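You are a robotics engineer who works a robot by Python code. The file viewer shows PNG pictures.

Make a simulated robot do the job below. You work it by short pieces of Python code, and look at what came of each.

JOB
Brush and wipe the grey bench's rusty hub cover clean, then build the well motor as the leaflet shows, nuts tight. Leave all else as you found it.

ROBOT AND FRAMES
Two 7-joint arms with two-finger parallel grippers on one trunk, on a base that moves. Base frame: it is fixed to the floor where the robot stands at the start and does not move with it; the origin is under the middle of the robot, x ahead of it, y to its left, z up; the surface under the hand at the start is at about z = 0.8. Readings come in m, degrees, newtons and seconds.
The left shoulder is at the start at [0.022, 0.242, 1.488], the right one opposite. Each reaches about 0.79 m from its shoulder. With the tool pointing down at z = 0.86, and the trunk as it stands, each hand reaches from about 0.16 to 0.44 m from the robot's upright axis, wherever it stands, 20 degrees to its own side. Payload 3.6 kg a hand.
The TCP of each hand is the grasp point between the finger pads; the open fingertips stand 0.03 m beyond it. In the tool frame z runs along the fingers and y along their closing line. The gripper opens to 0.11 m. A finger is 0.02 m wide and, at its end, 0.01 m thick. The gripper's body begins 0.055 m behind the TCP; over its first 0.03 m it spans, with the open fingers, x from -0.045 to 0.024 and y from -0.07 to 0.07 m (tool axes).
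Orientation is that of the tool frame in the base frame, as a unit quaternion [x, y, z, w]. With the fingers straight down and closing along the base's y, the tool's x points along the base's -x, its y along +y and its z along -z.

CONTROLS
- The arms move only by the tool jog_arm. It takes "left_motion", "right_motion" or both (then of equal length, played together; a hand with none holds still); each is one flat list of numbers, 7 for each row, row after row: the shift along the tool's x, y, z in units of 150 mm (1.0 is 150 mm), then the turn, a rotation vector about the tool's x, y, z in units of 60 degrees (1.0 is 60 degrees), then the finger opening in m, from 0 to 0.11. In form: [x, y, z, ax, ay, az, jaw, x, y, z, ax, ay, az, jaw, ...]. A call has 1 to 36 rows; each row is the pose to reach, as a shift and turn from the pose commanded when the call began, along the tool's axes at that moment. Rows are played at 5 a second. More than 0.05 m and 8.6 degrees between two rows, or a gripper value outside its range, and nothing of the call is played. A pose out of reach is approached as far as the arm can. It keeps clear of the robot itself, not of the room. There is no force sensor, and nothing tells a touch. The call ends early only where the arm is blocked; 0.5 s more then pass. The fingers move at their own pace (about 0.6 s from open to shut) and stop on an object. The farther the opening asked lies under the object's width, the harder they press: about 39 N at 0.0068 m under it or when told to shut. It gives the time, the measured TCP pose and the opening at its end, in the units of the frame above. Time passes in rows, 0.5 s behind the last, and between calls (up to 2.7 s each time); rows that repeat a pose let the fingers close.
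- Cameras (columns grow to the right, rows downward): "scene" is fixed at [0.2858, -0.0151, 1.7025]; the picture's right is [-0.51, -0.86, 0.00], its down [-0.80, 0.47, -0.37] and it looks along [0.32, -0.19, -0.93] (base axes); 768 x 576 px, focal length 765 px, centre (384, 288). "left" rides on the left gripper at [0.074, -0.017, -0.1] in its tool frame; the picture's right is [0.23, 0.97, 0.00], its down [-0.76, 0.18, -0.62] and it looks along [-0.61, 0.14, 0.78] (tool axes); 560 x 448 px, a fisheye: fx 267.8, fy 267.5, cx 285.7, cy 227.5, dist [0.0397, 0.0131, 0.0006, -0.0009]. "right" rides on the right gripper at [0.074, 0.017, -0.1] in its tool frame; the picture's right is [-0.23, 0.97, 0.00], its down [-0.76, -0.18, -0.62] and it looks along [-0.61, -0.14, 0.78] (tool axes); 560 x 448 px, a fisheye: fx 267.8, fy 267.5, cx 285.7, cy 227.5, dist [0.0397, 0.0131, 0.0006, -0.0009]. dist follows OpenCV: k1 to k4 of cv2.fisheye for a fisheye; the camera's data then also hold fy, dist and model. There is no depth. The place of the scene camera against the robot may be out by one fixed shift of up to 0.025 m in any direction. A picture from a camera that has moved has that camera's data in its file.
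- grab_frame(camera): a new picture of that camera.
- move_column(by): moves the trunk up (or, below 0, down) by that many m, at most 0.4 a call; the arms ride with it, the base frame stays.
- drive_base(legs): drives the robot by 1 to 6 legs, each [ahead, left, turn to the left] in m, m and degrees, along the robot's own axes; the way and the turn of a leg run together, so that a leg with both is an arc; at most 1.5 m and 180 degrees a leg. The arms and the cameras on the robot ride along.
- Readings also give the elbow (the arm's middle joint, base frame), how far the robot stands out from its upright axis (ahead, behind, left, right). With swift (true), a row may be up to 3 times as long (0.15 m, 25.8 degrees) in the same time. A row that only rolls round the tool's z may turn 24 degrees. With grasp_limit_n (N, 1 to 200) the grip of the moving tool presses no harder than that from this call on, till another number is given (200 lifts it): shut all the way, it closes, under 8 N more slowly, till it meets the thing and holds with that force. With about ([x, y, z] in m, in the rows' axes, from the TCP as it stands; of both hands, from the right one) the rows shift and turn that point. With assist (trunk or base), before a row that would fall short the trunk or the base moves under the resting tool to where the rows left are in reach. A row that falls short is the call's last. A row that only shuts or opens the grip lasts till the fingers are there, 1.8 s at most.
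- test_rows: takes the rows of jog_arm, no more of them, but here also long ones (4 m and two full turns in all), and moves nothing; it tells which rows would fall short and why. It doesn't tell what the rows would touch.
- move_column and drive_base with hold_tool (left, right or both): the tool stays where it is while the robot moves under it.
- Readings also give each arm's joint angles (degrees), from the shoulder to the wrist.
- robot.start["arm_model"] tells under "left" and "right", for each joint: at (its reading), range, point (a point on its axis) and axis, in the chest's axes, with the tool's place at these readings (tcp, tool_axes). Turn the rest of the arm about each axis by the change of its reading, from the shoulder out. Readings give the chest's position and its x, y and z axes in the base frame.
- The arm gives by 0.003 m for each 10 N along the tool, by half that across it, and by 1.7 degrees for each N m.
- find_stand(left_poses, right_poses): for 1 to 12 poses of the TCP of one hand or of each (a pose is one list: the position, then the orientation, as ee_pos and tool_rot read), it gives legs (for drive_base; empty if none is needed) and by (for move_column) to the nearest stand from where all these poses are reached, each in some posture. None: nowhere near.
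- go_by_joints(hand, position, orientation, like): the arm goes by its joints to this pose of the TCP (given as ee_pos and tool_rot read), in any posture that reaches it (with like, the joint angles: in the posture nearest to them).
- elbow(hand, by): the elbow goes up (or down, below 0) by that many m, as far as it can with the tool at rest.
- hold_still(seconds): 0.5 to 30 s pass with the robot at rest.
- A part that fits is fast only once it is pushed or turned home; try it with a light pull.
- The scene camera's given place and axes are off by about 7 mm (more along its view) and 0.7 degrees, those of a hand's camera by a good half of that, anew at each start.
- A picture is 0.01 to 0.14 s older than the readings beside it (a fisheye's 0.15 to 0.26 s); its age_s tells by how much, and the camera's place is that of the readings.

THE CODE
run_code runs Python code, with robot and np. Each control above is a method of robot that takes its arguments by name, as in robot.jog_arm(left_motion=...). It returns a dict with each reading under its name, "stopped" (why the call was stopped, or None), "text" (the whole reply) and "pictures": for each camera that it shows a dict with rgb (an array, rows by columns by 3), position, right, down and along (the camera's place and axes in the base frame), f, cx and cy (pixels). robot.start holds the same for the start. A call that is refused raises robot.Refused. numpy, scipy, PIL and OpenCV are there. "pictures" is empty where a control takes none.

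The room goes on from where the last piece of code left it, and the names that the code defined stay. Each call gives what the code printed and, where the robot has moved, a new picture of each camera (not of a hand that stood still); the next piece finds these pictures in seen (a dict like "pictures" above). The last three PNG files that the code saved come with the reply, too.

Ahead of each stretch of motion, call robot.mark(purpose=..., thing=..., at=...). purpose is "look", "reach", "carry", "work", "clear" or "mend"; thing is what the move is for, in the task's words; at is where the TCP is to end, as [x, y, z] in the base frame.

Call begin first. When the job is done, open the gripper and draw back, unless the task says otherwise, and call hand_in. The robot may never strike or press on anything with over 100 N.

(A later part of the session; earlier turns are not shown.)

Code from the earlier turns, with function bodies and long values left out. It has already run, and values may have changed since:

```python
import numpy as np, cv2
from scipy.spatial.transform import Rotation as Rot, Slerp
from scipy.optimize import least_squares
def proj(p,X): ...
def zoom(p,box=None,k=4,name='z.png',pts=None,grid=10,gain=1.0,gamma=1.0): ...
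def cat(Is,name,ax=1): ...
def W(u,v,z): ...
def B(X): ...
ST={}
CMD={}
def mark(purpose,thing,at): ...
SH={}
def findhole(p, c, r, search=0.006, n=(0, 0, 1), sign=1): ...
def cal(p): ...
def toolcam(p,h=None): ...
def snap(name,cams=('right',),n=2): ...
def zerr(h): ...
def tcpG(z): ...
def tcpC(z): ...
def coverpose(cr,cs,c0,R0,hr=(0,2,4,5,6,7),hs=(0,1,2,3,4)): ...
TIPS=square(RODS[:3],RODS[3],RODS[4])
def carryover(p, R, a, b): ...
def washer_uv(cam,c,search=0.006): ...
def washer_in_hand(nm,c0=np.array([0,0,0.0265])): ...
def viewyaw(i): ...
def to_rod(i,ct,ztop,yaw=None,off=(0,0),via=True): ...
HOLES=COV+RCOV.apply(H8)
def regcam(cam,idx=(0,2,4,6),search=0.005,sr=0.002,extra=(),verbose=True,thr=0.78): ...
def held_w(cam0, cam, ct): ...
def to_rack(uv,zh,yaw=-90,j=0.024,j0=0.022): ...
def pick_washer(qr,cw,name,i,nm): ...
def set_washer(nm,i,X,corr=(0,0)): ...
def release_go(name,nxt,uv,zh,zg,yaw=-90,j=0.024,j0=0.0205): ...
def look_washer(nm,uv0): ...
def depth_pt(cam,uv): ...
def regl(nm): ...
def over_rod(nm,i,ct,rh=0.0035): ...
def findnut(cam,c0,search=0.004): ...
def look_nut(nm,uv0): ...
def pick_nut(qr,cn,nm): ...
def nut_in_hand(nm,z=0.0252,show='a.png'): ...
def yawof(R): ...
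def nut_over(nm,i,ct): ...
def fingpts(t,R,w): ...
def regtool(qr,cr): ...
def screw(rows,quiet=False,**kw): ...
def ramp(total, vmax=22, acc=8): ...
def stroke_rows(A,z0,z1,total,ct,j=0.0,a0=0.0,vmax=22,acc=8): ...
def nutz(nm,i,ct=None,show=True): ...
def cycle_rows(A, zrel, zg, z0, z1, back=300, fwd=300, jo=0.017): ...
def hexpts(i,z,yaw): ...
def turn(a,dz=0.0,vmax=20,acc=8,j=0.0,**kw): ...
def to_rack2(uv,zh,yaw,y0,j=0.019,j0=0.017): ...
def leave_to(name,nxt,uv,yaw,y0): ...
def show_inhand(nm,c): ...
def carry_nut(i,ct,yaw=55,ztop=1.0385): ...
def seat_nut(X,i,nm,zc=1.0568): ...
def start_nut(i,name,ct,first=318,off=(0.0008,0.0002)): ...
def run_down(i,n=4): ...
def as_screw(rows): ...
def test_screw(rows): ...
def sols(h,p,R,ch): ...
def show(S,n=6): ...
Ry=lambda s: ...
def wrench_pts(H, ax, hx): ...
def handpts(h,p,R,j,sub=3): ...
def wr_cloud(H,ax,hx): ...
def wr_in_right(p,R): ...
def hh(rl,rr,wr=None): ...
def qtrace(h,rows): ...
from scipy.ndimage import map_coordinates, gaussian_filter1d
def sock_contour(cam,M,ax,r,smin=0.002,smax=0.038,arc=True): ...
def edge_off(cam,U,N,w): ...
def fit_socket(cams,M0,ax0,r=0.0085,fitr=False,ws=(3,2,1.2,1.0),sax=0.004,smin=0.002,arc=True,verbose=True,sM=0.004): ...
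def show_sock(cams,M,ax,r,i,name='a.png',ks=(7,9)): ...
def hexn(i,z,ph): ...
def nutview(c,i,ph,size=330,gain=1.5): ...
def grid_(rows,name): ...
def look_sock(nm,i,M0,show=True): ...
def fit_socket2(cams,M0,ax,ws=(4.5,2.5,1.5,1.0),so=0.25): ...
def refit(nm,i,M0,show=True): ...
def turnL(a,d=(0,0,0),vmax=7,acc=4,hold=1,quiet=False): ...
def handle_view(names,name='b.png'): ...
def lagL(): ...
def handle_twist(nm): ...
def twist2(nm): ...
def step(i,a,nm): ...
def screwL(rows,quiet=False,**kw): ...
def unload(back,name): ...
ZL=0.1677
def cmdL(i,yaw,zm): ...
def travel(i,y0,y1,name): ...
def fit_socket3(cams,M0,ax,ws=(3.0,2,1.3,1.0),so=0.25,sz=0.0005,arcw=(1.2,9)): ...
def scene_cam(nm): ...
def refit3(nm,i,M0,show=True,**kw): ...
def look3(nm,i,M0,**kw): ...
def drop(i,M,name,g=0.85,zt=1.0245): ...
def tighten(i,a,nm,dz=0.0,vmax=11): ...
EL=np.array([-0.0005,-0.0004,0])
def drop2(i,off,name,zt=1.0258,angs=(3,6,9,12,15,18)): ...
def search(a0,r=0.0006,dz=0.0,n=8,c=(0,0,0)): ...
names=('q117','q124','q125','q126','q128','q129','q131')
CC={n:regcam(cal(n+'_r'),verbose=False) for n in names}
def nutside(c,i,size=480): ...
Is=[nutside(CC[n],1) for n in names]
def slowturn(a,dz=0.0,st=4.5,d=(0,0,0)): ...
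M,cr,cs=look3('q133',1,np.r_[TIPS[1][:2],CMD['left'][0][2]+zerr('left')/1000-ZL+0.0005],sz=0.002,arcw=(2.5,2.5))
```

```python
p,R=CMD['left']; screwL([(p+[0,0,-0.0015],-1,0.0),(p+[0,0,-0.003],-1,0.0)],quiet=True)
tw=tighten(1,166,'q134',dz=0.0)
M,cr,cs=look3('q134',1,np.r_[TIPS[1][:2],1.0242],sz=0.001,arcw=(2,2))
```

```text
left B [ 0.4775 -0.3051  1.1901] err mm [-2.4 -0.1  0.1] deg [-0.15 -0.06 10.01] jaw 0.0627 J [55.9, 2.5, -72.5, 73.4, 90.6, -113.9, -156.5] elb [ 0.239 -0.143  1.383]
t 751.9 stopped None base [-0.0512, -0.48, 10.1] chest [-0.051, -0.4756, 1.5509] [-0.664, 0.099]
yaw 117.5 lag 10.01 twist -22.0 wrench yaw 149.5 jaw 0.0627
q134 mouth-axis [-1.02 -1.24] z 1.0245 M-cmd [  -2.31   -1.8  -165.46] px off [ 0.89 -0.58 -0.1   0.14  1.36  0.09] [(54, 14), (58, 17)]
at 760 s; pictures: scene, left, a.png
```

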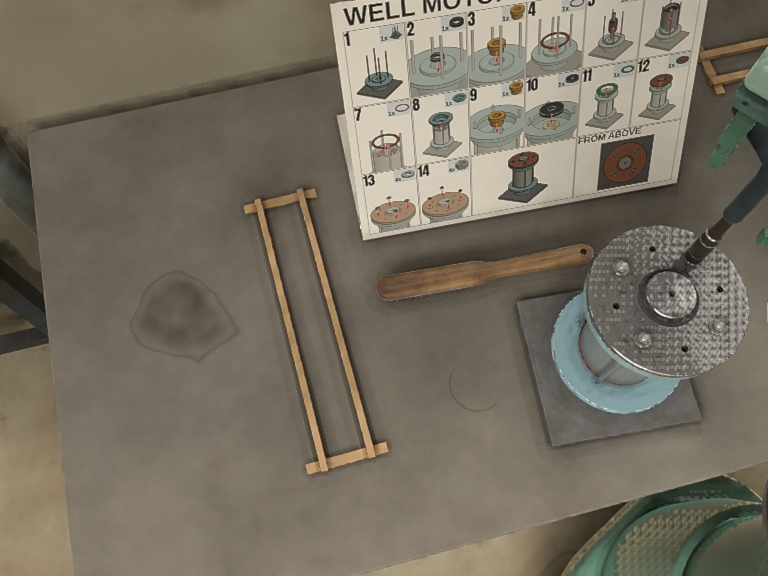

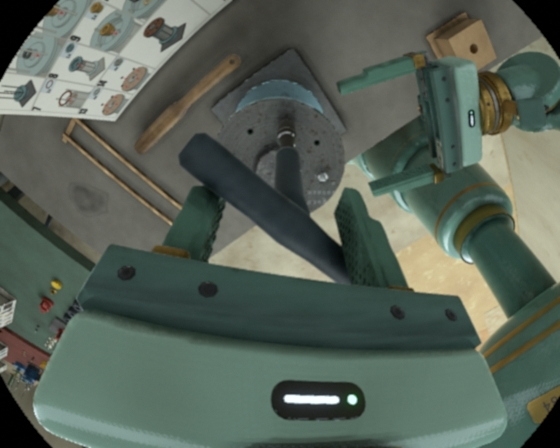

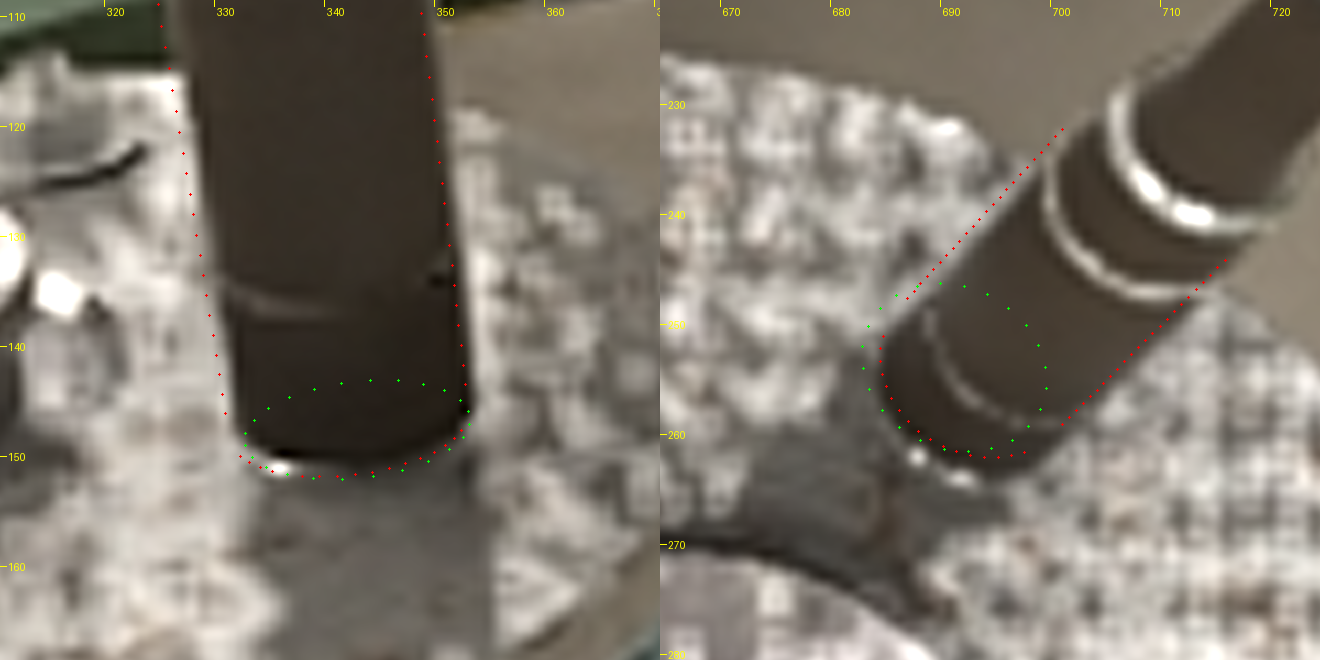

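```python
def twist2(nm,lo=-78):
    tc=toolcam(nm+'_l'); im=np.asarray(tc['rgb'],float); g=im.mean(2)-1.5*(im[...,2]-im[...,0]); best=[]; TH=np.arange(lo,10,0.25)
    for th in TH:
        h=np.array([np.cos(np.radians(th)),np.sin(np.radians(th)),0]); U=[];N=[]
        for s in np.arange(0.034,0.056,0.002):
            c=h*s+[0,0.0004,0.002]; d=tc['position']-c; d-=h*(d@h); D=np.linalg.norm(d); e1=d/D; e2=np.cross(h,e1); r=0.0087; a0=np.arccos(r/D)
            for sg in (1,-1):
                n=np.cos(a0)*e1+sg*np.sin(a0)*e2; U.append(c+(r-0.0009)*n); N.append(c+(r+0.0009)*n)
        U=proj(tc,np.array(U)); N=proj(tc,np.array(N)); best.append(np.mean(map_coordinates(g,[N[:,1],N[:,0]],order=1)-map_coordinates(g,[U[:,1],U[:,0]],order=1)))
    return float(TH[int(np.argmax(best))])
print('twist',twist2('q134'))
p,R=CMD['left']; mark('mend','far-right nut with the wrench',p)
screwL([(p,a,0.0) for a in ramp(-50,8,5)]); snap('q135',('left','scene','right'),n=2); print('twist',twist2('q135'),'lag',lagL())
zoom(SH['q135_l'],(170,90,400,300),4,'a.png',gain=1.4,grid=20)
```

```text
twist -60.25
left B [ 0.4781 -0.3054  1.1903] err mm [-1.8 -0.4  0.3] deg [-0.12  0.11  1.21] jaw 0.0244 J [56.3, 2.7, -73.2, 73.7, 91.1, -113.7, -115.0] elb [ 0.24  -0.141  1.386]
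t 762.6 stopped None base [-0.0511, -0.48, 10.1] chest [-0.05, -0.4758, 1.5509] [-0.664, 0.099]
twist -21.25 lag 1.2055225304043735
at 763 s; pictures: scene, left, a.png
```

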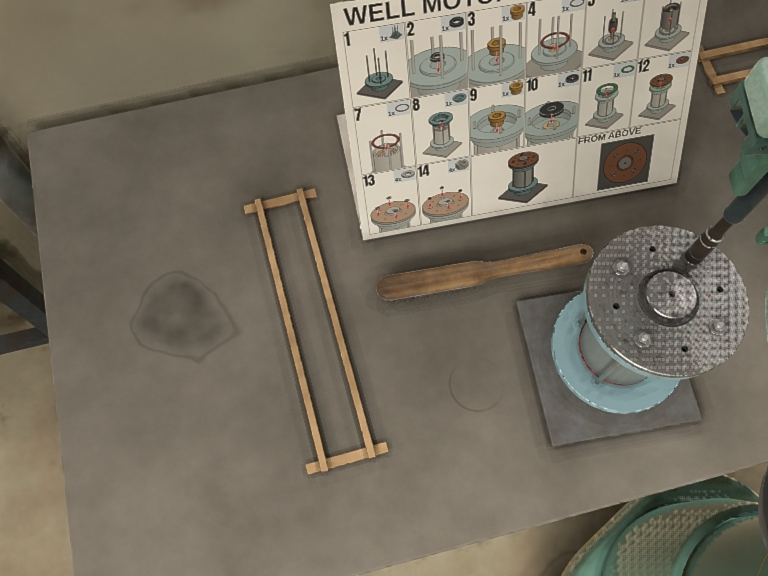

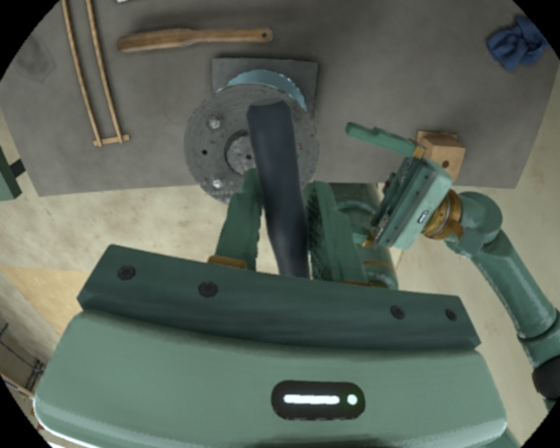

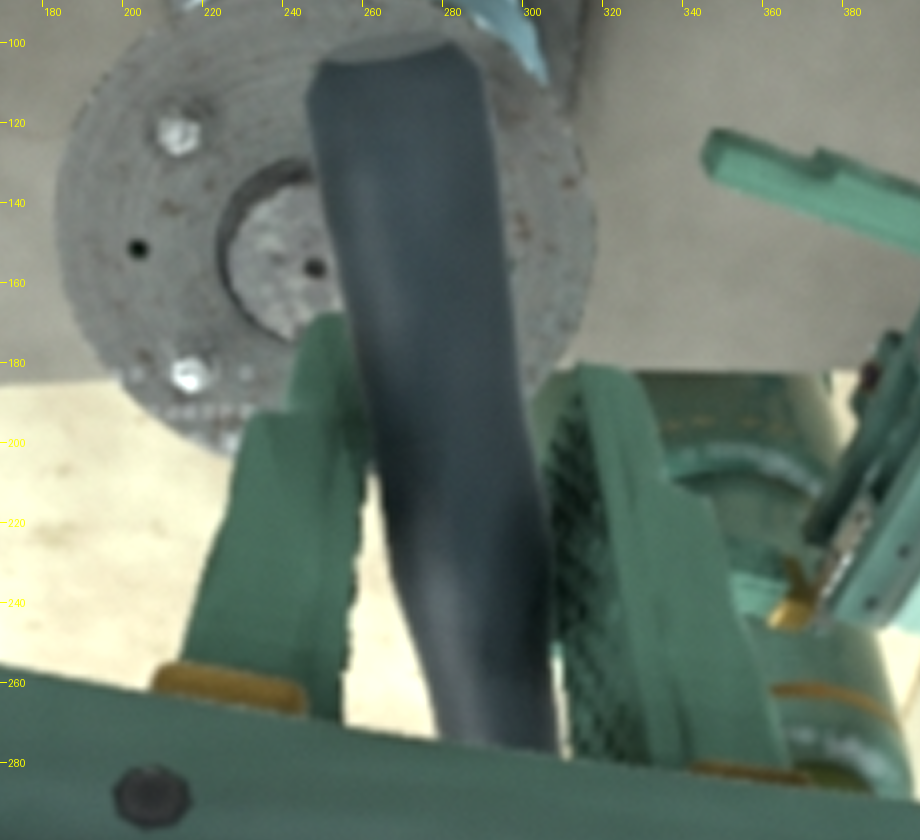

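```python
HOLES0=np.array(HOLES).copy(); TIPS0=np.array(TIPS).copy(); AXM0=TIPS0.mean(0)
def xf(P,x): P=np.asarray(P,float); return AXM0+Rot.from_rotvec([0,0,x[2]]).apply(P-AXM0)+np.r_[x[:2],0]
def motor_pose(nm,x0,search=0.004):
    cs=scene_cam(nm); U=[];I=[]
    for i in (0,2,4,6):
        uv,sc=findhole(cs,xf(HOLES0[i],x0),0.0031,search=search)
        if uv is not None and sc>0.75: U.append(uv); I.append(i)
    s=least_squares(lambda x:(proj(cs,xf(HOLES0[I],x))-np.array(U)).ravel(),x0,x_scale=[1e-3,1e-3,1e-2]); print(I,'shift mm',(B(np.r_[s.x[:2],0])*1000).round(2),'turn',np.degrees(s.x[2]).round(2),'res',s.fun.round(2)); return s.x
xm0=motor_pose('q132',np.zeros(3))
xm=motor_pose('q135',np.r_[W(-0.001,0.002,0)[:2],np.radians(-5)])
HOLES=[xf(h,xm) for h in HOLES0]; TIPS=[xf(t,xm) for t in TIPS0]; print((B(np.array(TIPS)-TIPS0)*1000).round(2))
M,cr,cs=refit3('q135',1,np.r_[TIPS[1][:2],1.0242],sz=0.001,arcw=(2,2))
cat([zoom(SH[n+'_s'],(500,210,768,470),3,None,grid=50) for n in ('q104','q135')],'b.png')
zoom(SH['q135_r'],(190,90,400,280),6,'c.png',gain=1.2,grid=20)
```

```text
[0, 2, 4, 6] shift mm [ 0.1  -0.09  0.  ] turn -0.19 res [-0.04  0.08 -0.14  0.03 -0.03 -0.04  0.2  -0.07]
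[0, 2, 4, 6] shift mm [0.48 2.5  0.  ] turn -5.05 res [ 0.01 -0.04 -0.16  0.01  0.07  0.04  0.09 -0.02]
[[ 3.51 -0.8   0.  ]
 [-2.82 -0.53  0.  ]
 [ 3.77  5.53  0.  ]
 [-2.55  5.79  0.  ]]
q135 mouth-axis [ 0.13 -0.12] z 1.0243 M-cmd [  -3.97   -1.21 -165.66] px off [-0.06  0.04  0.    0.01 -0.08  0.03] [(50, 12), (61, 17)]
at 763 s; pictures: a.png, b.png, c.png
```

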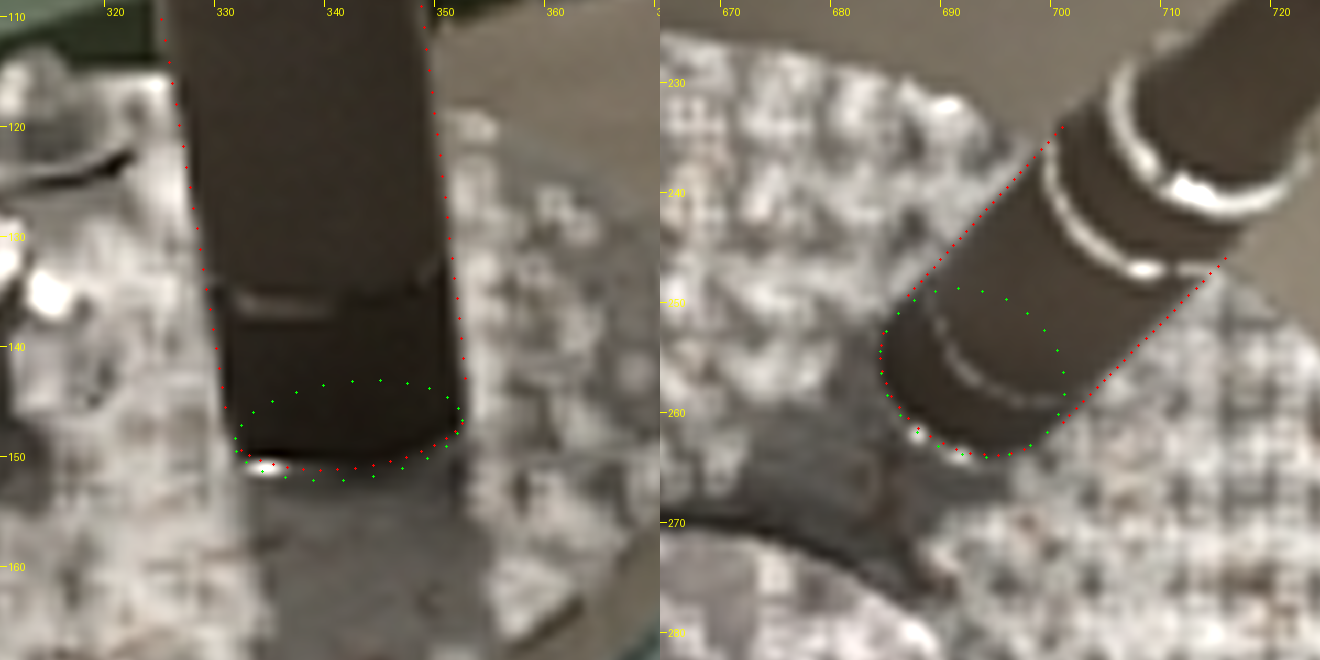

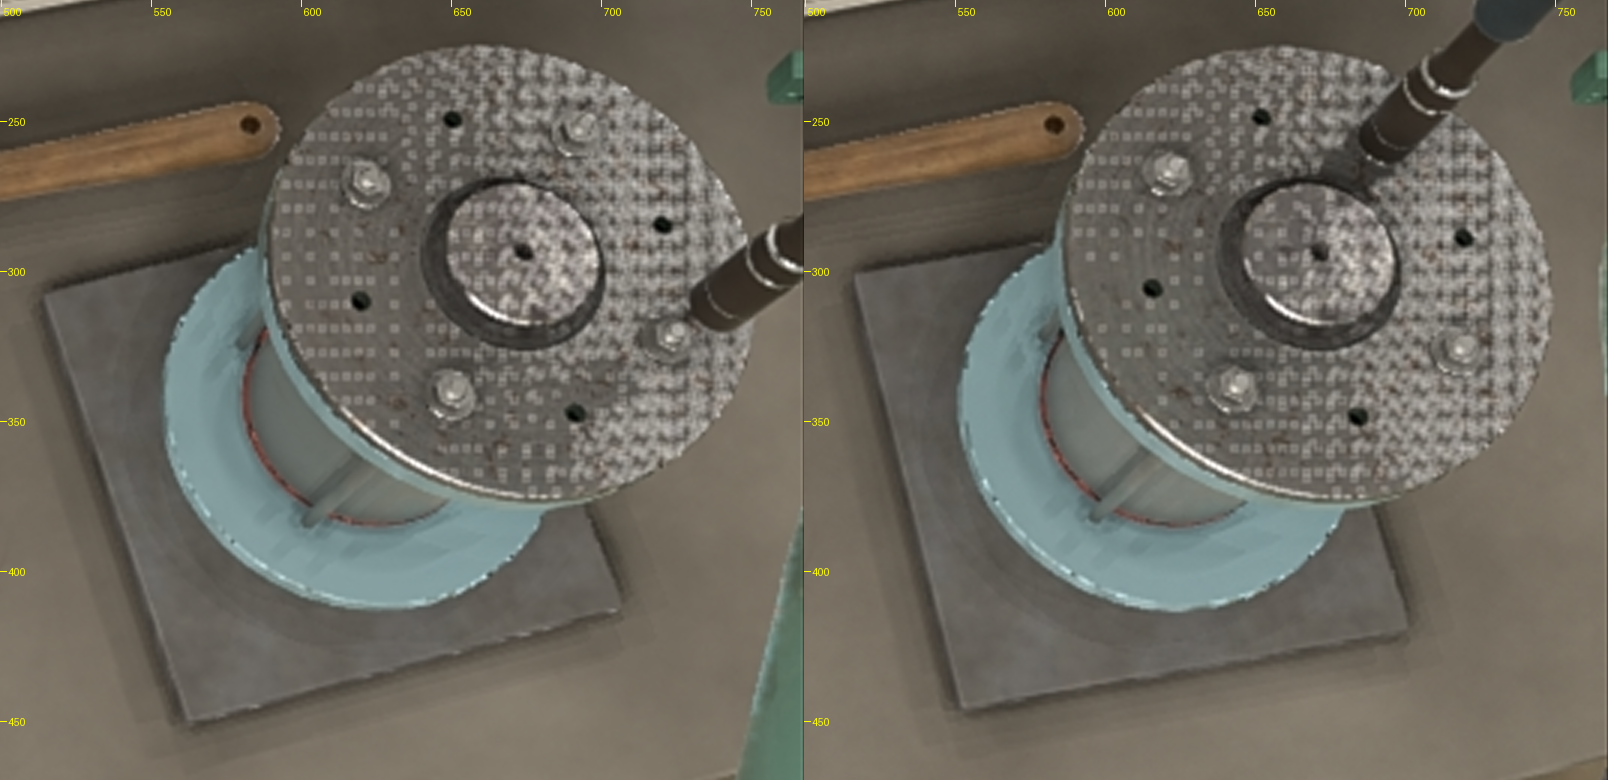

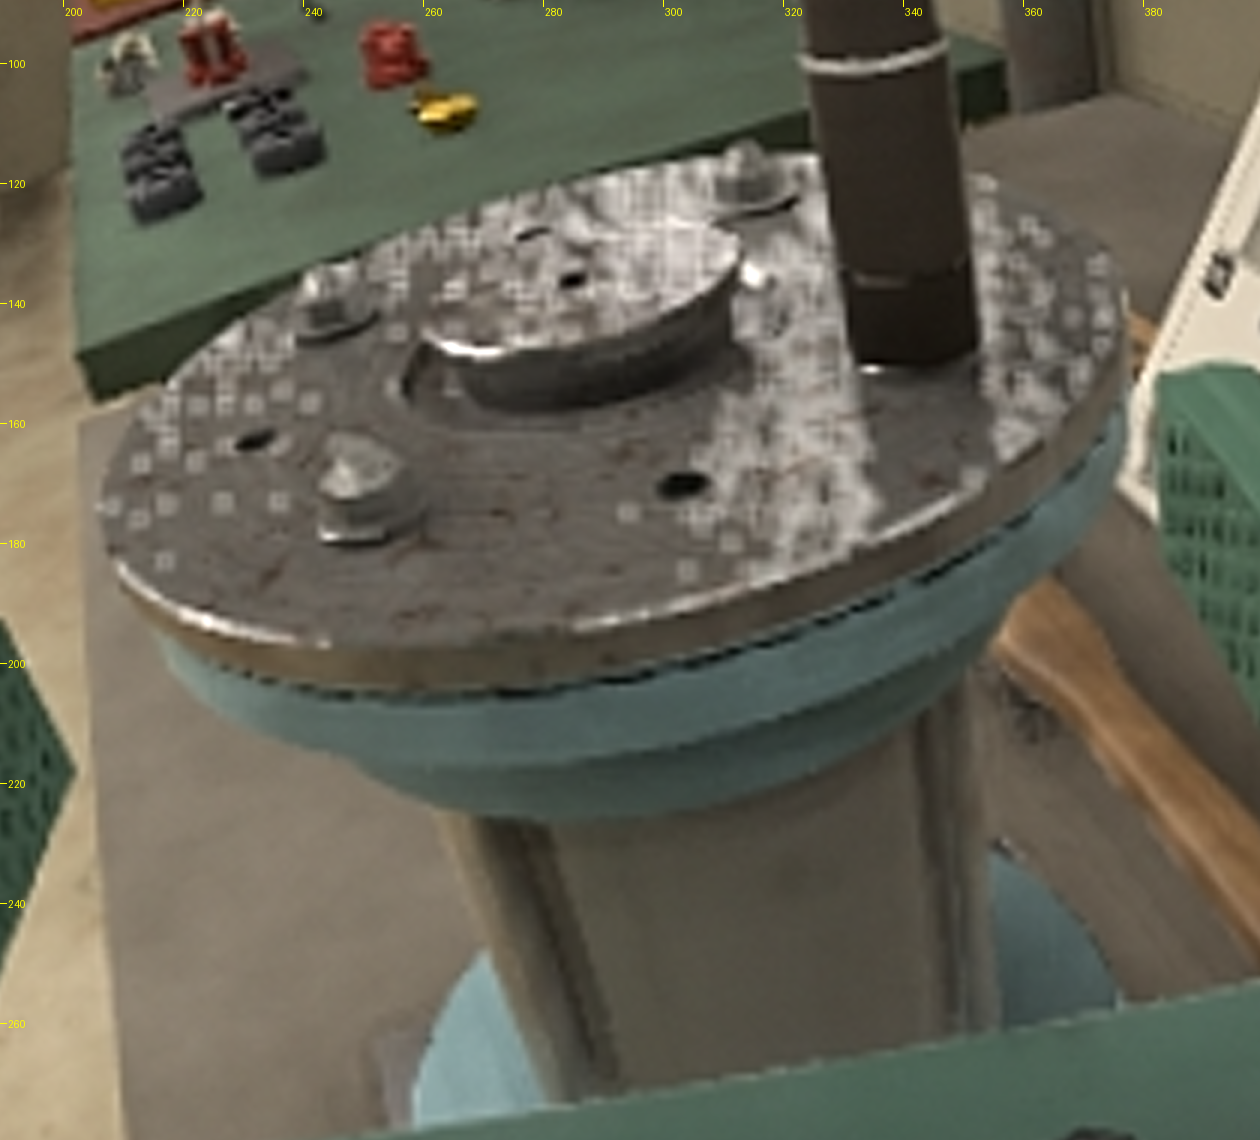

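```python
p,R=CMD['left']; d=W(-0.0024,0.0002,0); rb=ramp(-26,8,5); mark('clear','far-right nut with the wrench',p+d+[0,0,0.023])
screwL([(p+d*min(1,(k+1)/2),a,0.0) for k,a in enumerate(rb)]+[(p+d+[0,0,dz],-26,0.0) for dz in (0.003,0.009,0.018,0.023)])
M,cr,cs=look3('q136',1,np.r_[TIPS[1][:2],CMD['left'][0][2]-ZL],sz=0.002,arcw=(3,3)); print('twist',twist2('q136'),'lag',lagL(),yawof(CMD['left'][1])); handle_view(['q123','q136'])
grid_([[nutview(c,i,ph,size=330,gain=1.3) for c,i,ph in ((cr,2,15),(cs,2,15),(cr,1,15),(cr,3,16),(cs,0,12))]],'c.png')
```

```text
left B [ 0.476  -0.3051  1.2139] err mm [-1.5 -0.3  0.9] deg [ 0.    0.   -0.36] jaw 0.0171 J [58.7, 3.9, -73.6, 77.4, 95.5, -116.9, -86.5] elb [ 0.245 -0.132  1.396]
t 764.7 stopped None base [-0.0511, -0.48, 10.1] chest [-0.05, -0.4759, 1.5509] [-0.664, 0.099]
q136 mouth-axis [0.26 0.56] z 1.0468 M-cmd [  -1.44   -0.73 -166.2 ] px off [ 0.07 -0.1  -0.22  0.01  0.15 -0.12] [(52, 17), (58, 17)]
twist 0.25 lag -0.3641923683293232 -166.49999999999997
at 765 s; pictures: scene, left, a.png, b.png, c.png
```

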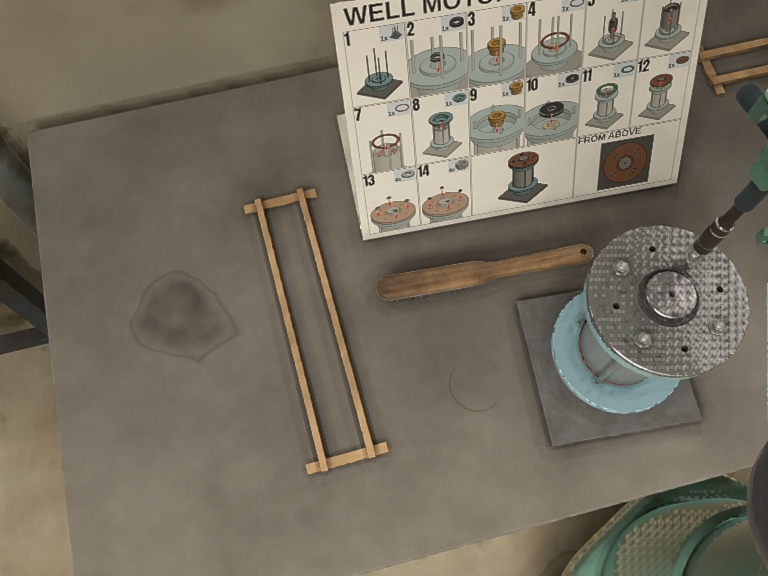

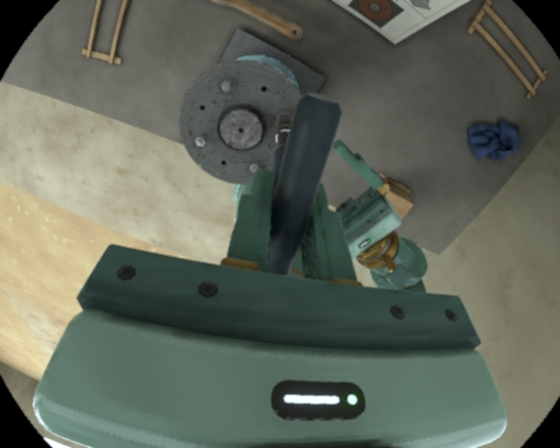

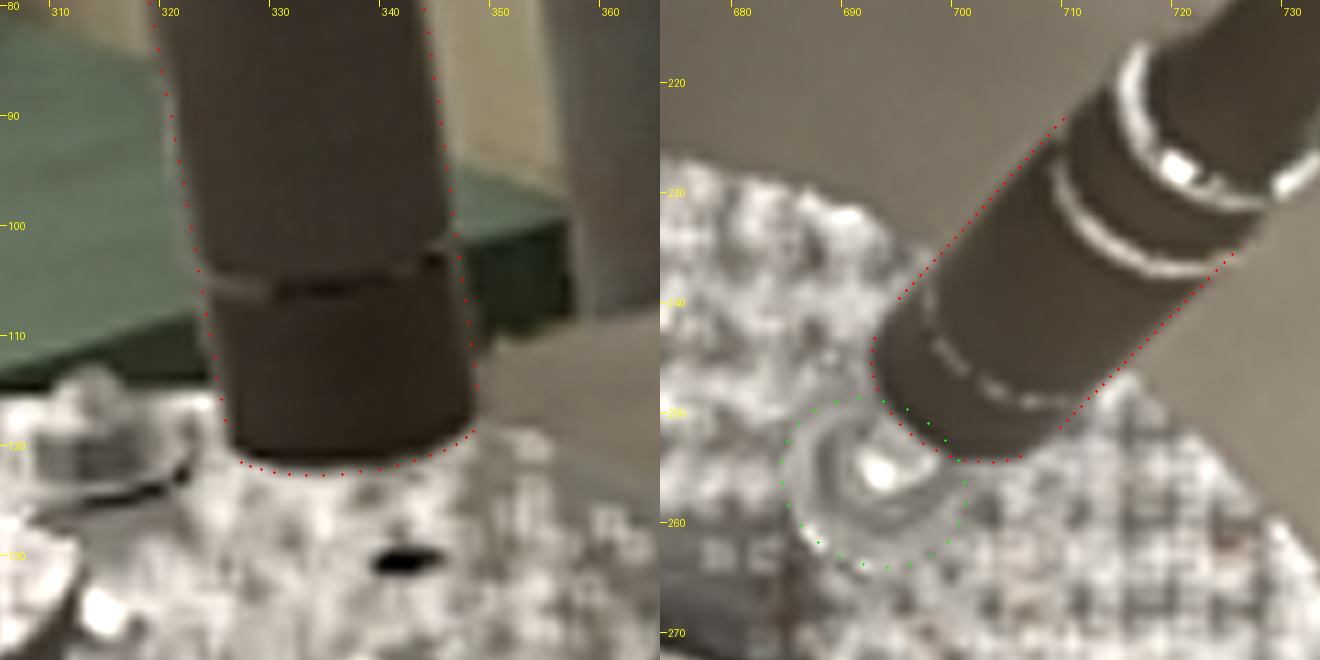

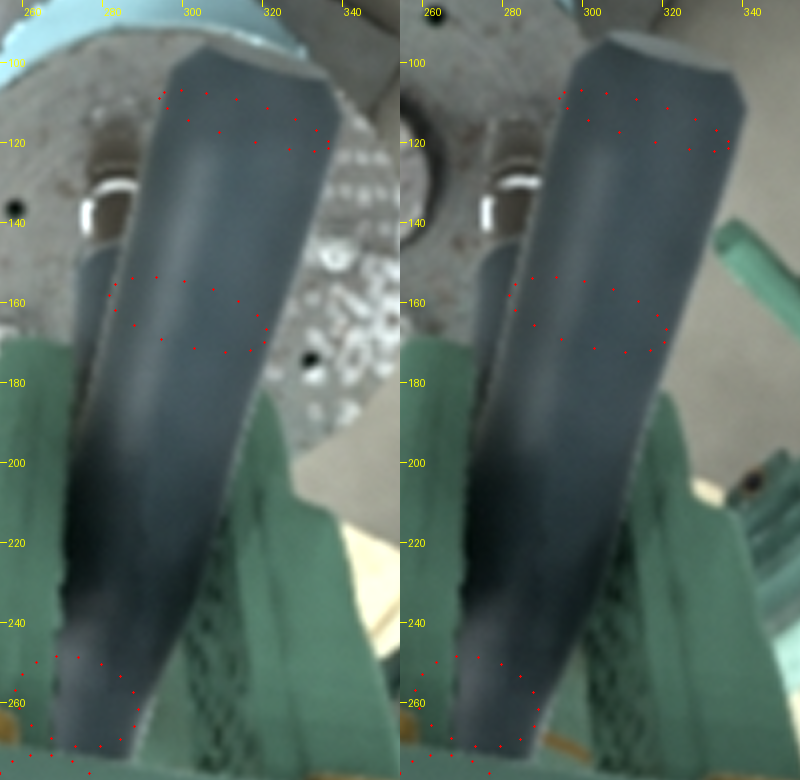

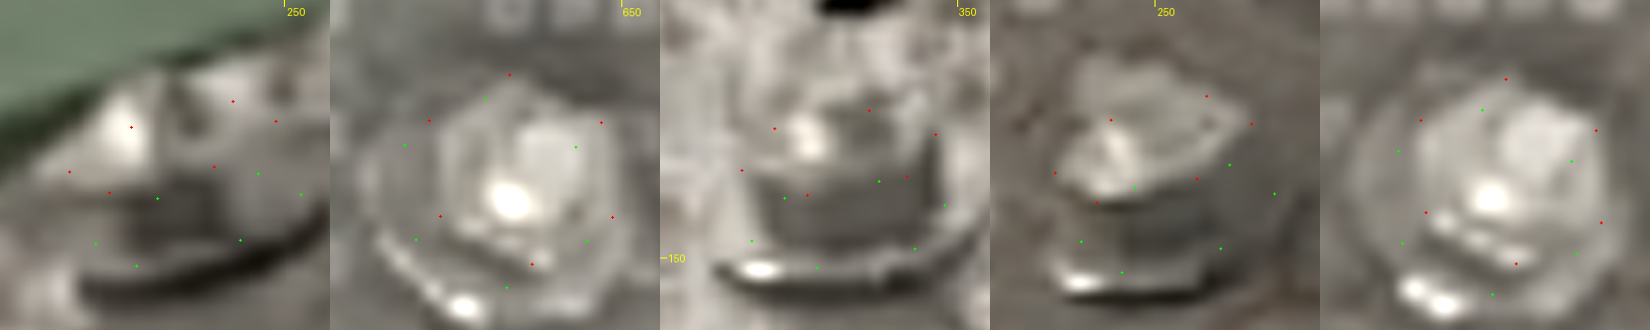

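```python
ZL=0.1665; EL=np.array([0.0,-0.0003,0]); DL=W(-0.0008,-0.0012,0)
def travel(i,y0,y1,name,zm=1.0335,hold=3):
    p,R=CMD['left']; t=cmdL(i,y1,zm); mark('carry',name,t); ra=ramp(y0-y1,17,6); n=len(ra); rows=[]
    for k,a in enumerate(ra):
        s=min(1,(k+1)/(n-4)); s=s*s*(3-2*s); z=p[2] if k<n-4 else p[2]+(t[2]-p[2])*[0.3,0.65,0.9,1][k-(n-4)]
        rows.append((np.r_[p[:2]+(t[:2]-p[:2])*s,z],a,0.0))
    rows+=[(t,ra[-1],0.0)]*2; screwL(rows,swift=True)
travel(2,-166.5,28,'wrench to the near-left nut')
M,cr,cs=look3('q137',2,np.r_[TIPS[2][:2],1.034],sz=0.002,arcw=(3,3))
```

```text
left B [ 0.4102 -0.2268  1.2015] err mm [-0.8  0.1  1.5] deg [-0.07  0.47 -0.52] jaw 0.0171 J [61.9, 23.6, -82.8, 96.0, 98.3, -107.2, 106.9] elb [ 0.19  -0.039  1.413]
t 768.1 stopped None base [-0.0511, -0.48, 10.1] chest [-0.0481, -0.4768, 1.551] [-0.664, 0.099]
q137 mouth-axis [-0.93  0.55] z 1.0338 M-cmd [  -1.59   -0.91 -166.17] px off [ 0.18 -0.13 -0.24  0.08  0.24 -0.51] [(55, 8), (58, 17)]
at 768 s; pictures: scene, left, a.png
```

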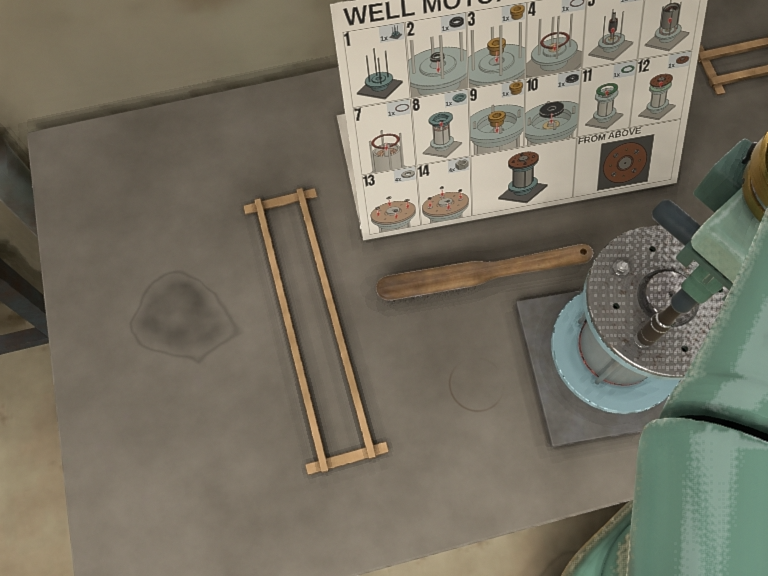

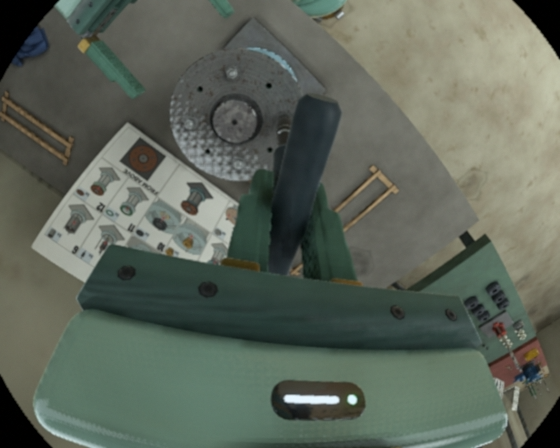

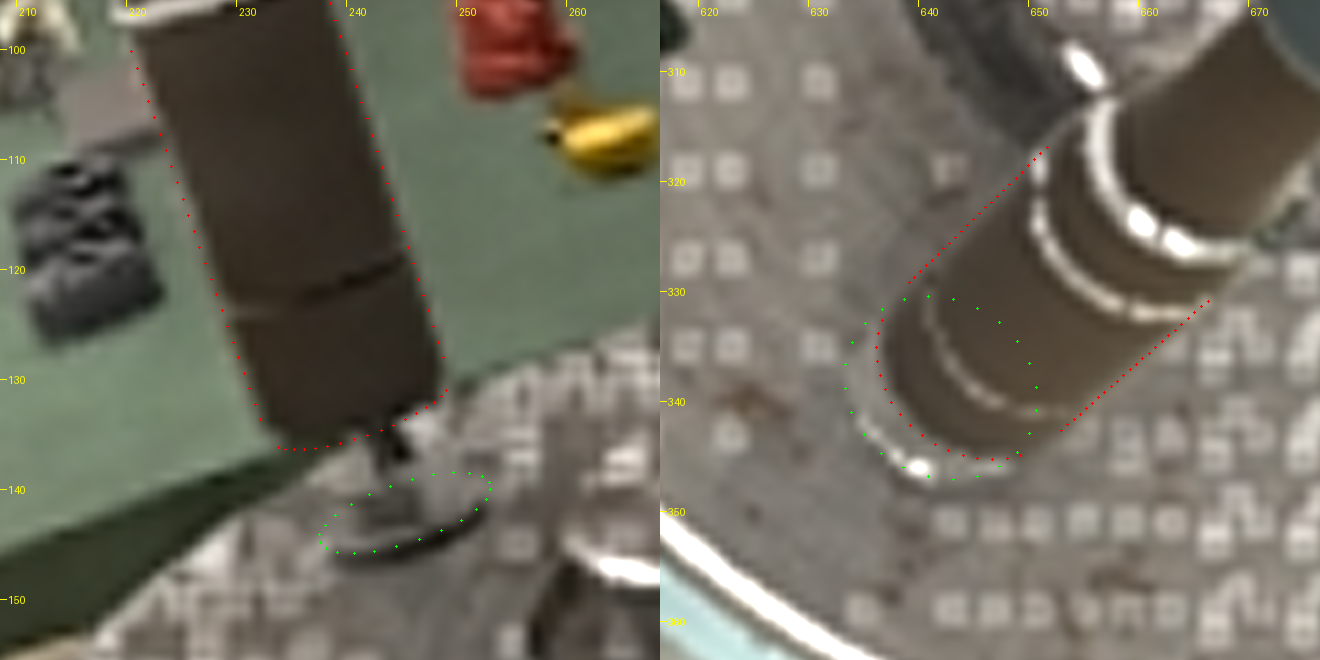

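```python
drop2(2,W(-0.0009,0.0006,0),'near-left nut with the wrench',zt=1.0256,angs=(3,6,9,12,15,18,21))
M,cr,cs=look3('q138',2,np.r_[TIPS[2][:2],1.0272],sz=0.003,arcw=(3,3))
grid_([[nutside(regcam(cal('q137_r'),verbose=False),2),nutside(cr,2)]],'b.png')
```

```text
left B [ 0.4103 -0.2262  1.1933] err mm [-1.6  1.3  1.2] deg [ 0.07  0.25 -0.06] jaw 0.0171 J [60.5, 23.2, -82.3, 95.1, 96.8, -106.8, 85.4] elb [ 0.188 -0.042  1.408]
t 770.7 stopped None base [-0.0511, -0.48, 10.1] chest [-0.0483, -0.4767, 1.551] [-0.664, 0.099]
lag -0.06104103049608028 zerr 1.1999999999998678
q138 mouth-axis [-0.19 -0.46] z 1.0257 M-cmd [  -1.75   -1.32 -166.43] px off [ 0.2  -0.13 -0.27  0.06  0.22 -0.52] [(55, 9), (48, 16)]
at 771 s; pictures: scene, left, a.png, b.png
```

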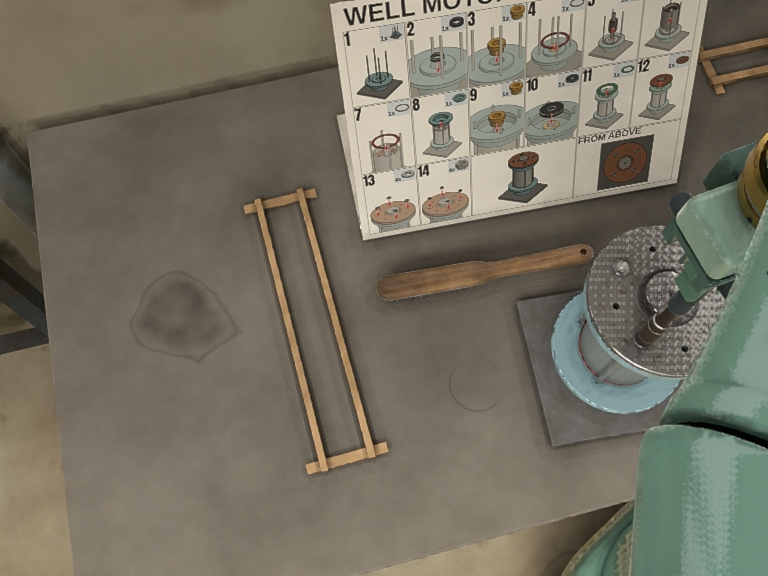

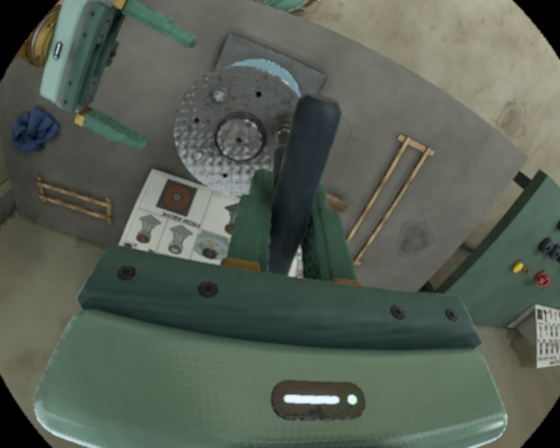

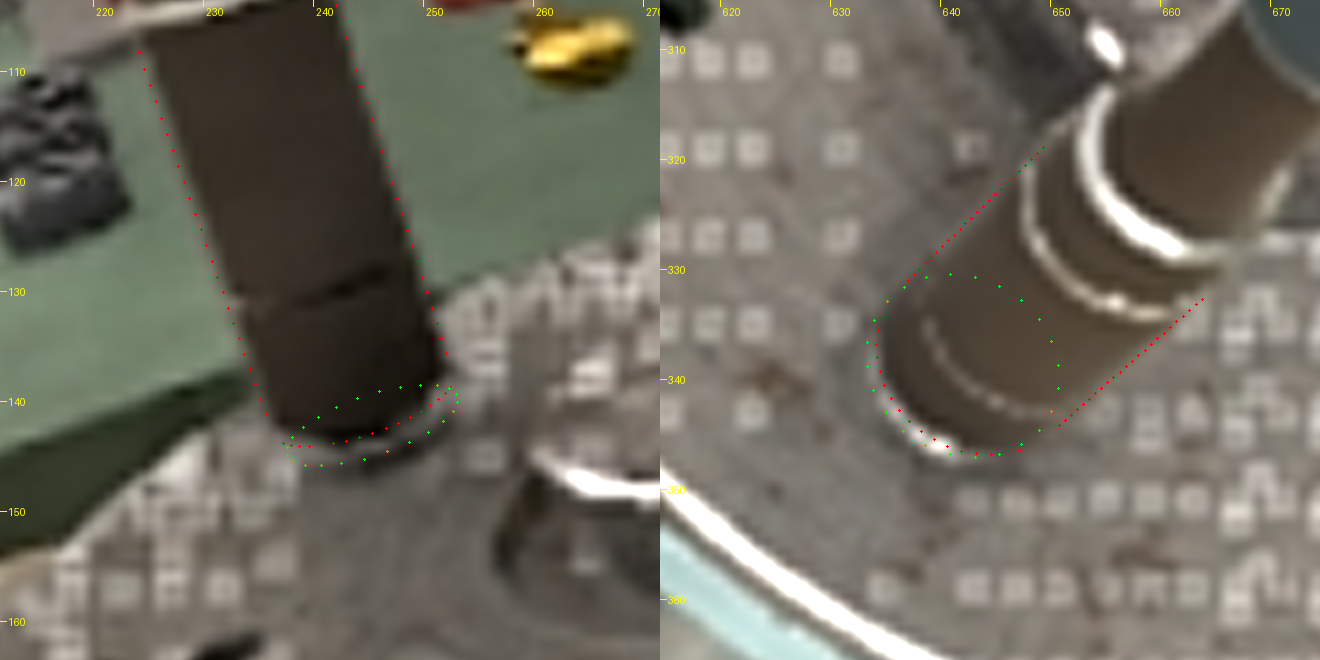

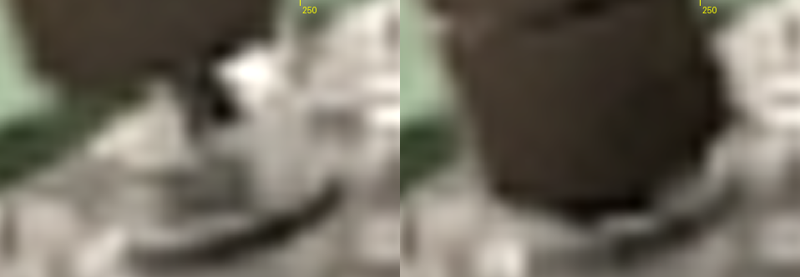

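```python
def wyaw(nm):
    tw=twist2(nm); return yawof(CMD['left'][1])+lagL()-tw,tw
def tighten_loop(i,nm,w0,tmax=-31,dz=-0.002,first=25,n=10):
    w=w0; tw=0
    for k in range(n):
        a=first if k==0 else float(np.clip(tw-tmax+4,8,25))
        if ST['left_joint angles'][6]-a<-168: print('wrist range used up'); break
        tw=tighten(i,a,nm,dz=dz if k==0 else 0.0,vmax=9); w2=yawof(CMD['left'][1])+lagL()-tw; moved=(w-w2+180)%360-180; w=w2; print('      step',a,'nut moved',round(moved,1))
        if tw<=tmax or lagL()>4: break
    return tw
tw=tighten_loop(2,'q139',7.0)
xm2=motor_pose('q135',xm); M,cr,cs=look3('q139',2,np.r_[TIPS[2][:2],1.0242],sz=0.001,arcw=(2,2))
```

```text
left B [ 0.4106 -0.2262  1.1933] err mm [-1.5  1.3  3.2] deg [-0.11  0.23  0.17] jaw 0.0171 J [59.0, 22.9, -80.2, 94.9, 96.5, -108.6, 60.8] elb [ 0.187 -0.044  1.399]
t 772.0 stopped None base [-0.0511, -0.48, 10.1] chest [-0.0498, -0.4756, 1.5514] [-0.664, 0.099]
yaw -18.0 lag 0.17 twist 0.25 wrench yaw -18.1 jaw 0.0171
      step 25 nut moved 25.1
left B [ 0.4104 -0.2264  1.1933] err mm [-1.8  1.2  3.2] deg [-0.08  0.14  0.85] jaw 0.0179 J [58.5, 23.0, -79.7, 95.1, 96.2, -109.1, 36.5] elb [ 0.185 -0.047  1.398]
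t 773.3 stopped None base [-0.0511, -0.48, 10.1] chest [-0.0494, -0.4758, 1.5513] [-0.664, 0.099]
yaw -43.0 lag 0.85 twist -1.25 wrench yaw -40.9 jaw 0.0179
      step 25.0 nut moved 22.8
left B [ 0.4108 -0.2266  1.1932] err mm [-1.5  1.1  3.1] deg [0.05 0.1  1.29] jaw 0.019 J [58.1, 22.7, -79.2, 94.9, 96.0, -109.7, 12.0] elb [ 0.184 -0.047  1.396]
t 774.6 stopped None base [-0.0511, -0.48, 10.1] chest [-0.0499, -0.4758, 1.5513] [-0.664, 0.099]
yaw -68.0 lag 1.29 twist -5.5 wrench yaw -61.2 jaw 0.019
      step 25.0 nut moved 20.3
left B [ 0.4108 -0.2273  1.1934] err mm [-1.5  0.5  3.3] deg [-0.02  0.16  1.59] jaw 0.0224 J [57.6, 22.7, -78.6, 94.9, 95.9, -110.1, -12.8] elb [ 0.184 -0.049  1.393]
t 776.0 stopped None base [-0.0511, -0.48, 10.1] chest [-0.0499, -0.4755, 1.5513] [-0.664, 0.099]
yaw -93.0 lag 1.59 twist -14.0 wrench yaw -77.4 jaw 0.0224
      step 25.0 nut moved 16.2
left B [ 0.411  -0.2276  1.1919] err mm [-1.3  0.3  1.8] deg [ 0.15 -0.17  1.95] jaw 0.0246 J [56.3, 22.5, -77.1, 95.3, 95.2, -111.5, -33.0] elb [ 0.18  -0.051  1.392]
t 777.2 stopped None base [-0.0511, -0.48, 10.1] chest [-0.0494, -0.4757, 1.5517] [-0.664, 0.099]
yaw -114.0 lag 1.95 twist -19.25 wrench yaw -92.8 jaw 0.0246
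      step 21.0 nut moved 15.4
left B [ 0.4097 -0.2277  1.1935] err mm [-2.5  0.3  3.4] deg [ 0.06 -0.1   2.37] jaw 0.0263 J [56.1, 22.5, -76.7, 95.1, 95.3, -111.7, -48.5] elb [ 0.182 -0.053  1.389]
t 778.0 stopped None base [-0.0511, -0.48, 10.1] chest [-0.0495, -0.4758, 1.5516] [-0.664, 0.099]
yaw -129.7 lag 2.37 twist -22.5 wrench yaw -104.9 jaw 0.0263
      step 15.75 nut moved 12.1
left B [ 0.4094 -0.2278  1.1934] err mm [-2.7  0.3  3.3] deg [ 0.05 -0.1   2.38] jaw 0.0277 J [56.0, 22.5, -76.5, 95.1, 95.3, -111.9, -60.9] elb [ 0.18  -0.052  1.39 ]
t 779.1 stopped None base [-0.0511, -0.48, 10.1] chest [-0.0497, -0.4757, 1.5517] [-0.664, 0.099]
yaw -142.2 lag 2.38 twist -25.75 wrench yaw -114.1 jaw 0.0277
      step 12.5 nut moved 9.2
left B [ 0.4096 -0.2276  1.1934] err mm [-2.5  0.4  3.3] deg [-0.11 -0.04  2.67] jaw 0.0286 J [55.8, 22.5, -76.3, 95.1, 95.2, -112.1, -70.1] elb [ 0.18  -0.052  1.39 ]
t 780.0 stopped None base [-0.0511, -0.48, 10.1] chest [-0.0494, -0.4755, 1.5516] [-0.664, 0.099]
yaw -151.5 lag 2.67 twist -27.25 wrench yaw -121.6 jaw 0.0286
      step 9.25 nut moved 7.5
left B [ 0.4096 -0.2278  1.1934] err mm [-2.5  0.2  3.3] deg [-0.07 -0.14  2.61] jaw 0.0296 J [55.6, 22.4, -76.1, 95.1, 95.1, -112.1, -78.0] elb [ 0.18  -0.051  1.39 ]
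t 780.8 stopped None base [-0.0511, -0.48, 10.1] chest [-0.0497, -0.4756, 1.5517] [-0.664, 0.099]
yaw -159.5 lag 2.61 twist -29.25 wrench yaw -127.6 jaw 0.0296
      step 8.0 nut moved 6.1
left B [ 0.4096 -0.2277  1.1933] err mm [-2.4  0.4  3.2] deg [0.05 0.25 2.93] jaw 0.0305 J [55.7, 22.3, -76.1, 94.8, 95.4, -112.5, -85.7] elb [ 0.181 -0.053  1.389]
t 781.7 stopped None base [-0.0511, -0.48, 10.1] chest [-0.0499, -0.4758, 1.5517] [-0.664, 0.099]
yaw -167.5 lag 2.93 twist -30.0 wrench yaw -134.6 jaw 0.0305
      step 8.0 nut moved 6.9
[0, 2, 4, 6] shift mm [0.48 2.5  0.  ] turn -5.05 res [ 0.   -0.04 -0.16  0.01  0.06  0.04  0.09 -0.02]
q139 mouth-axis [-0.29 -0.33] z 1.0254 M-cmd [  -1.95   -0.61 -164.68] px off [ 0.06 -0.14 -0.26  0.06  0.1  -0.62] [(59, 12), (50, 15)]
at 782 s; pictures: scene, left, a.png
```

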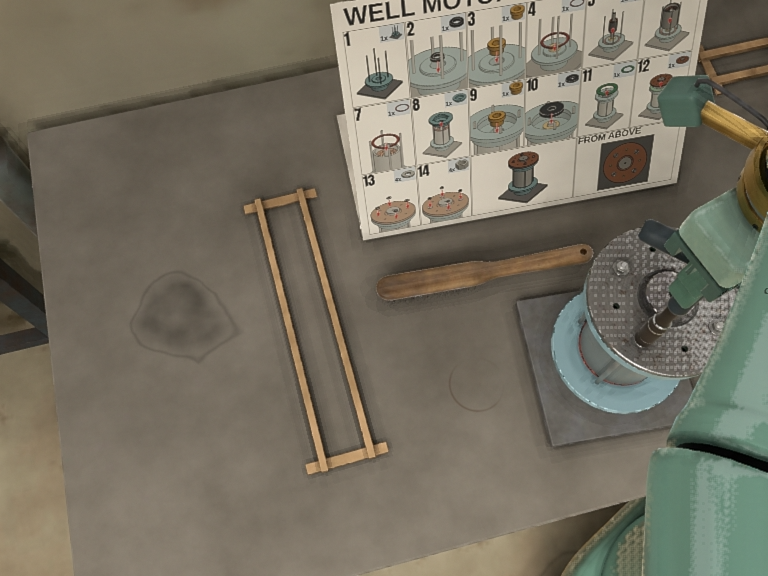

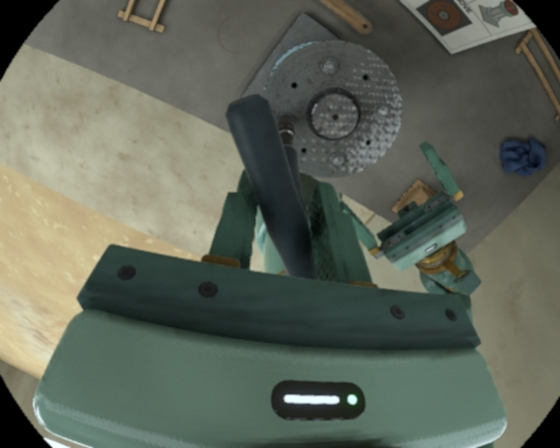

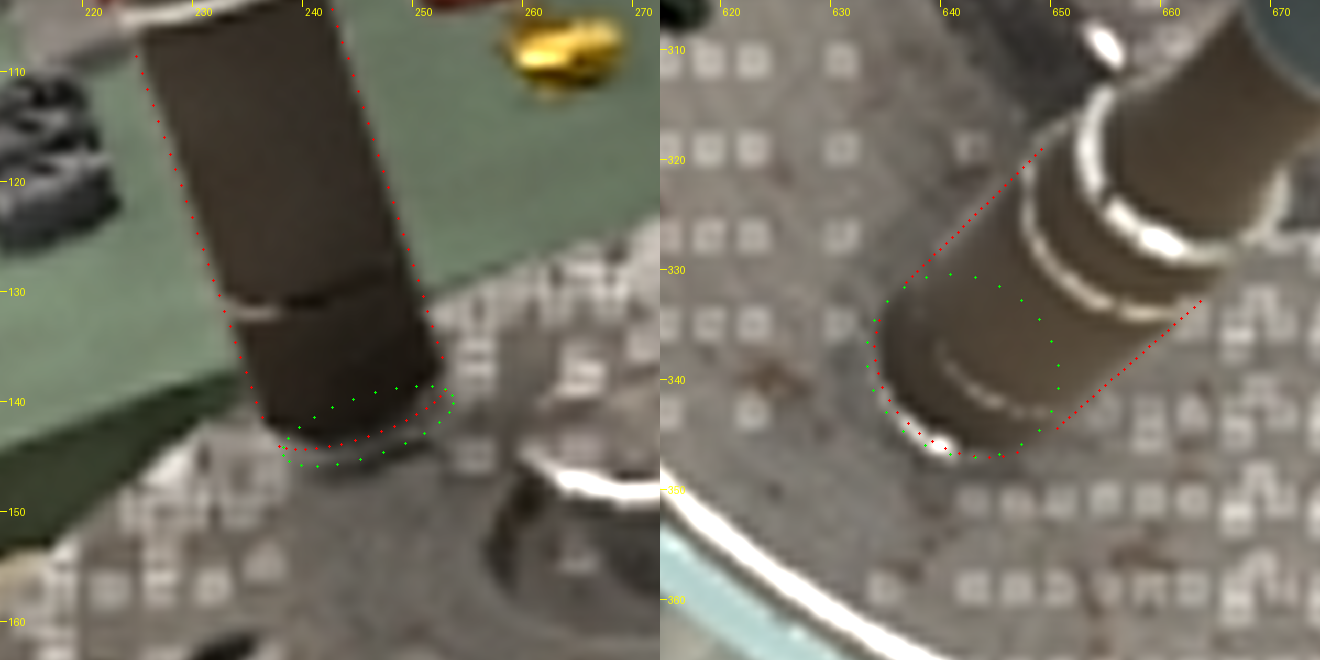

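```python
p,R=CMD['left']; screwL([(p,a,0.0) for a in ramp(-35,8,5)]); snap('q140',('left','right','scene'),n=2)
w,tw=wyaw('q140'); print('twist',tw,'lag',lagL(),'wrench yaw',w,'jaw',ST['left_gripper_width']); handle_view(['q139','q140'])
```

```text
left B [ 0.4103 -0.2266  1.1905] err mm [-1.7  1.5  0.4] deg [ 0.04  0.16 -0.76] jaw 0.0174 J [56.0, 22.5, -76.7, 95.1, 95.4, -111.9, -54.3] elb [ 0.179 -0.048  1.389]
t 783.3 stopped None base [-0.0511, -0.48, 10.1] chest [-0.0493, -0.4755, 1.5504] [-0.664, 0.099]
twist 0.5 lag -0.7585486235207184 wrench yaw -133.75854862352062 jaw 0.0174
at 783 s; pictures: scene, left, b.png
```

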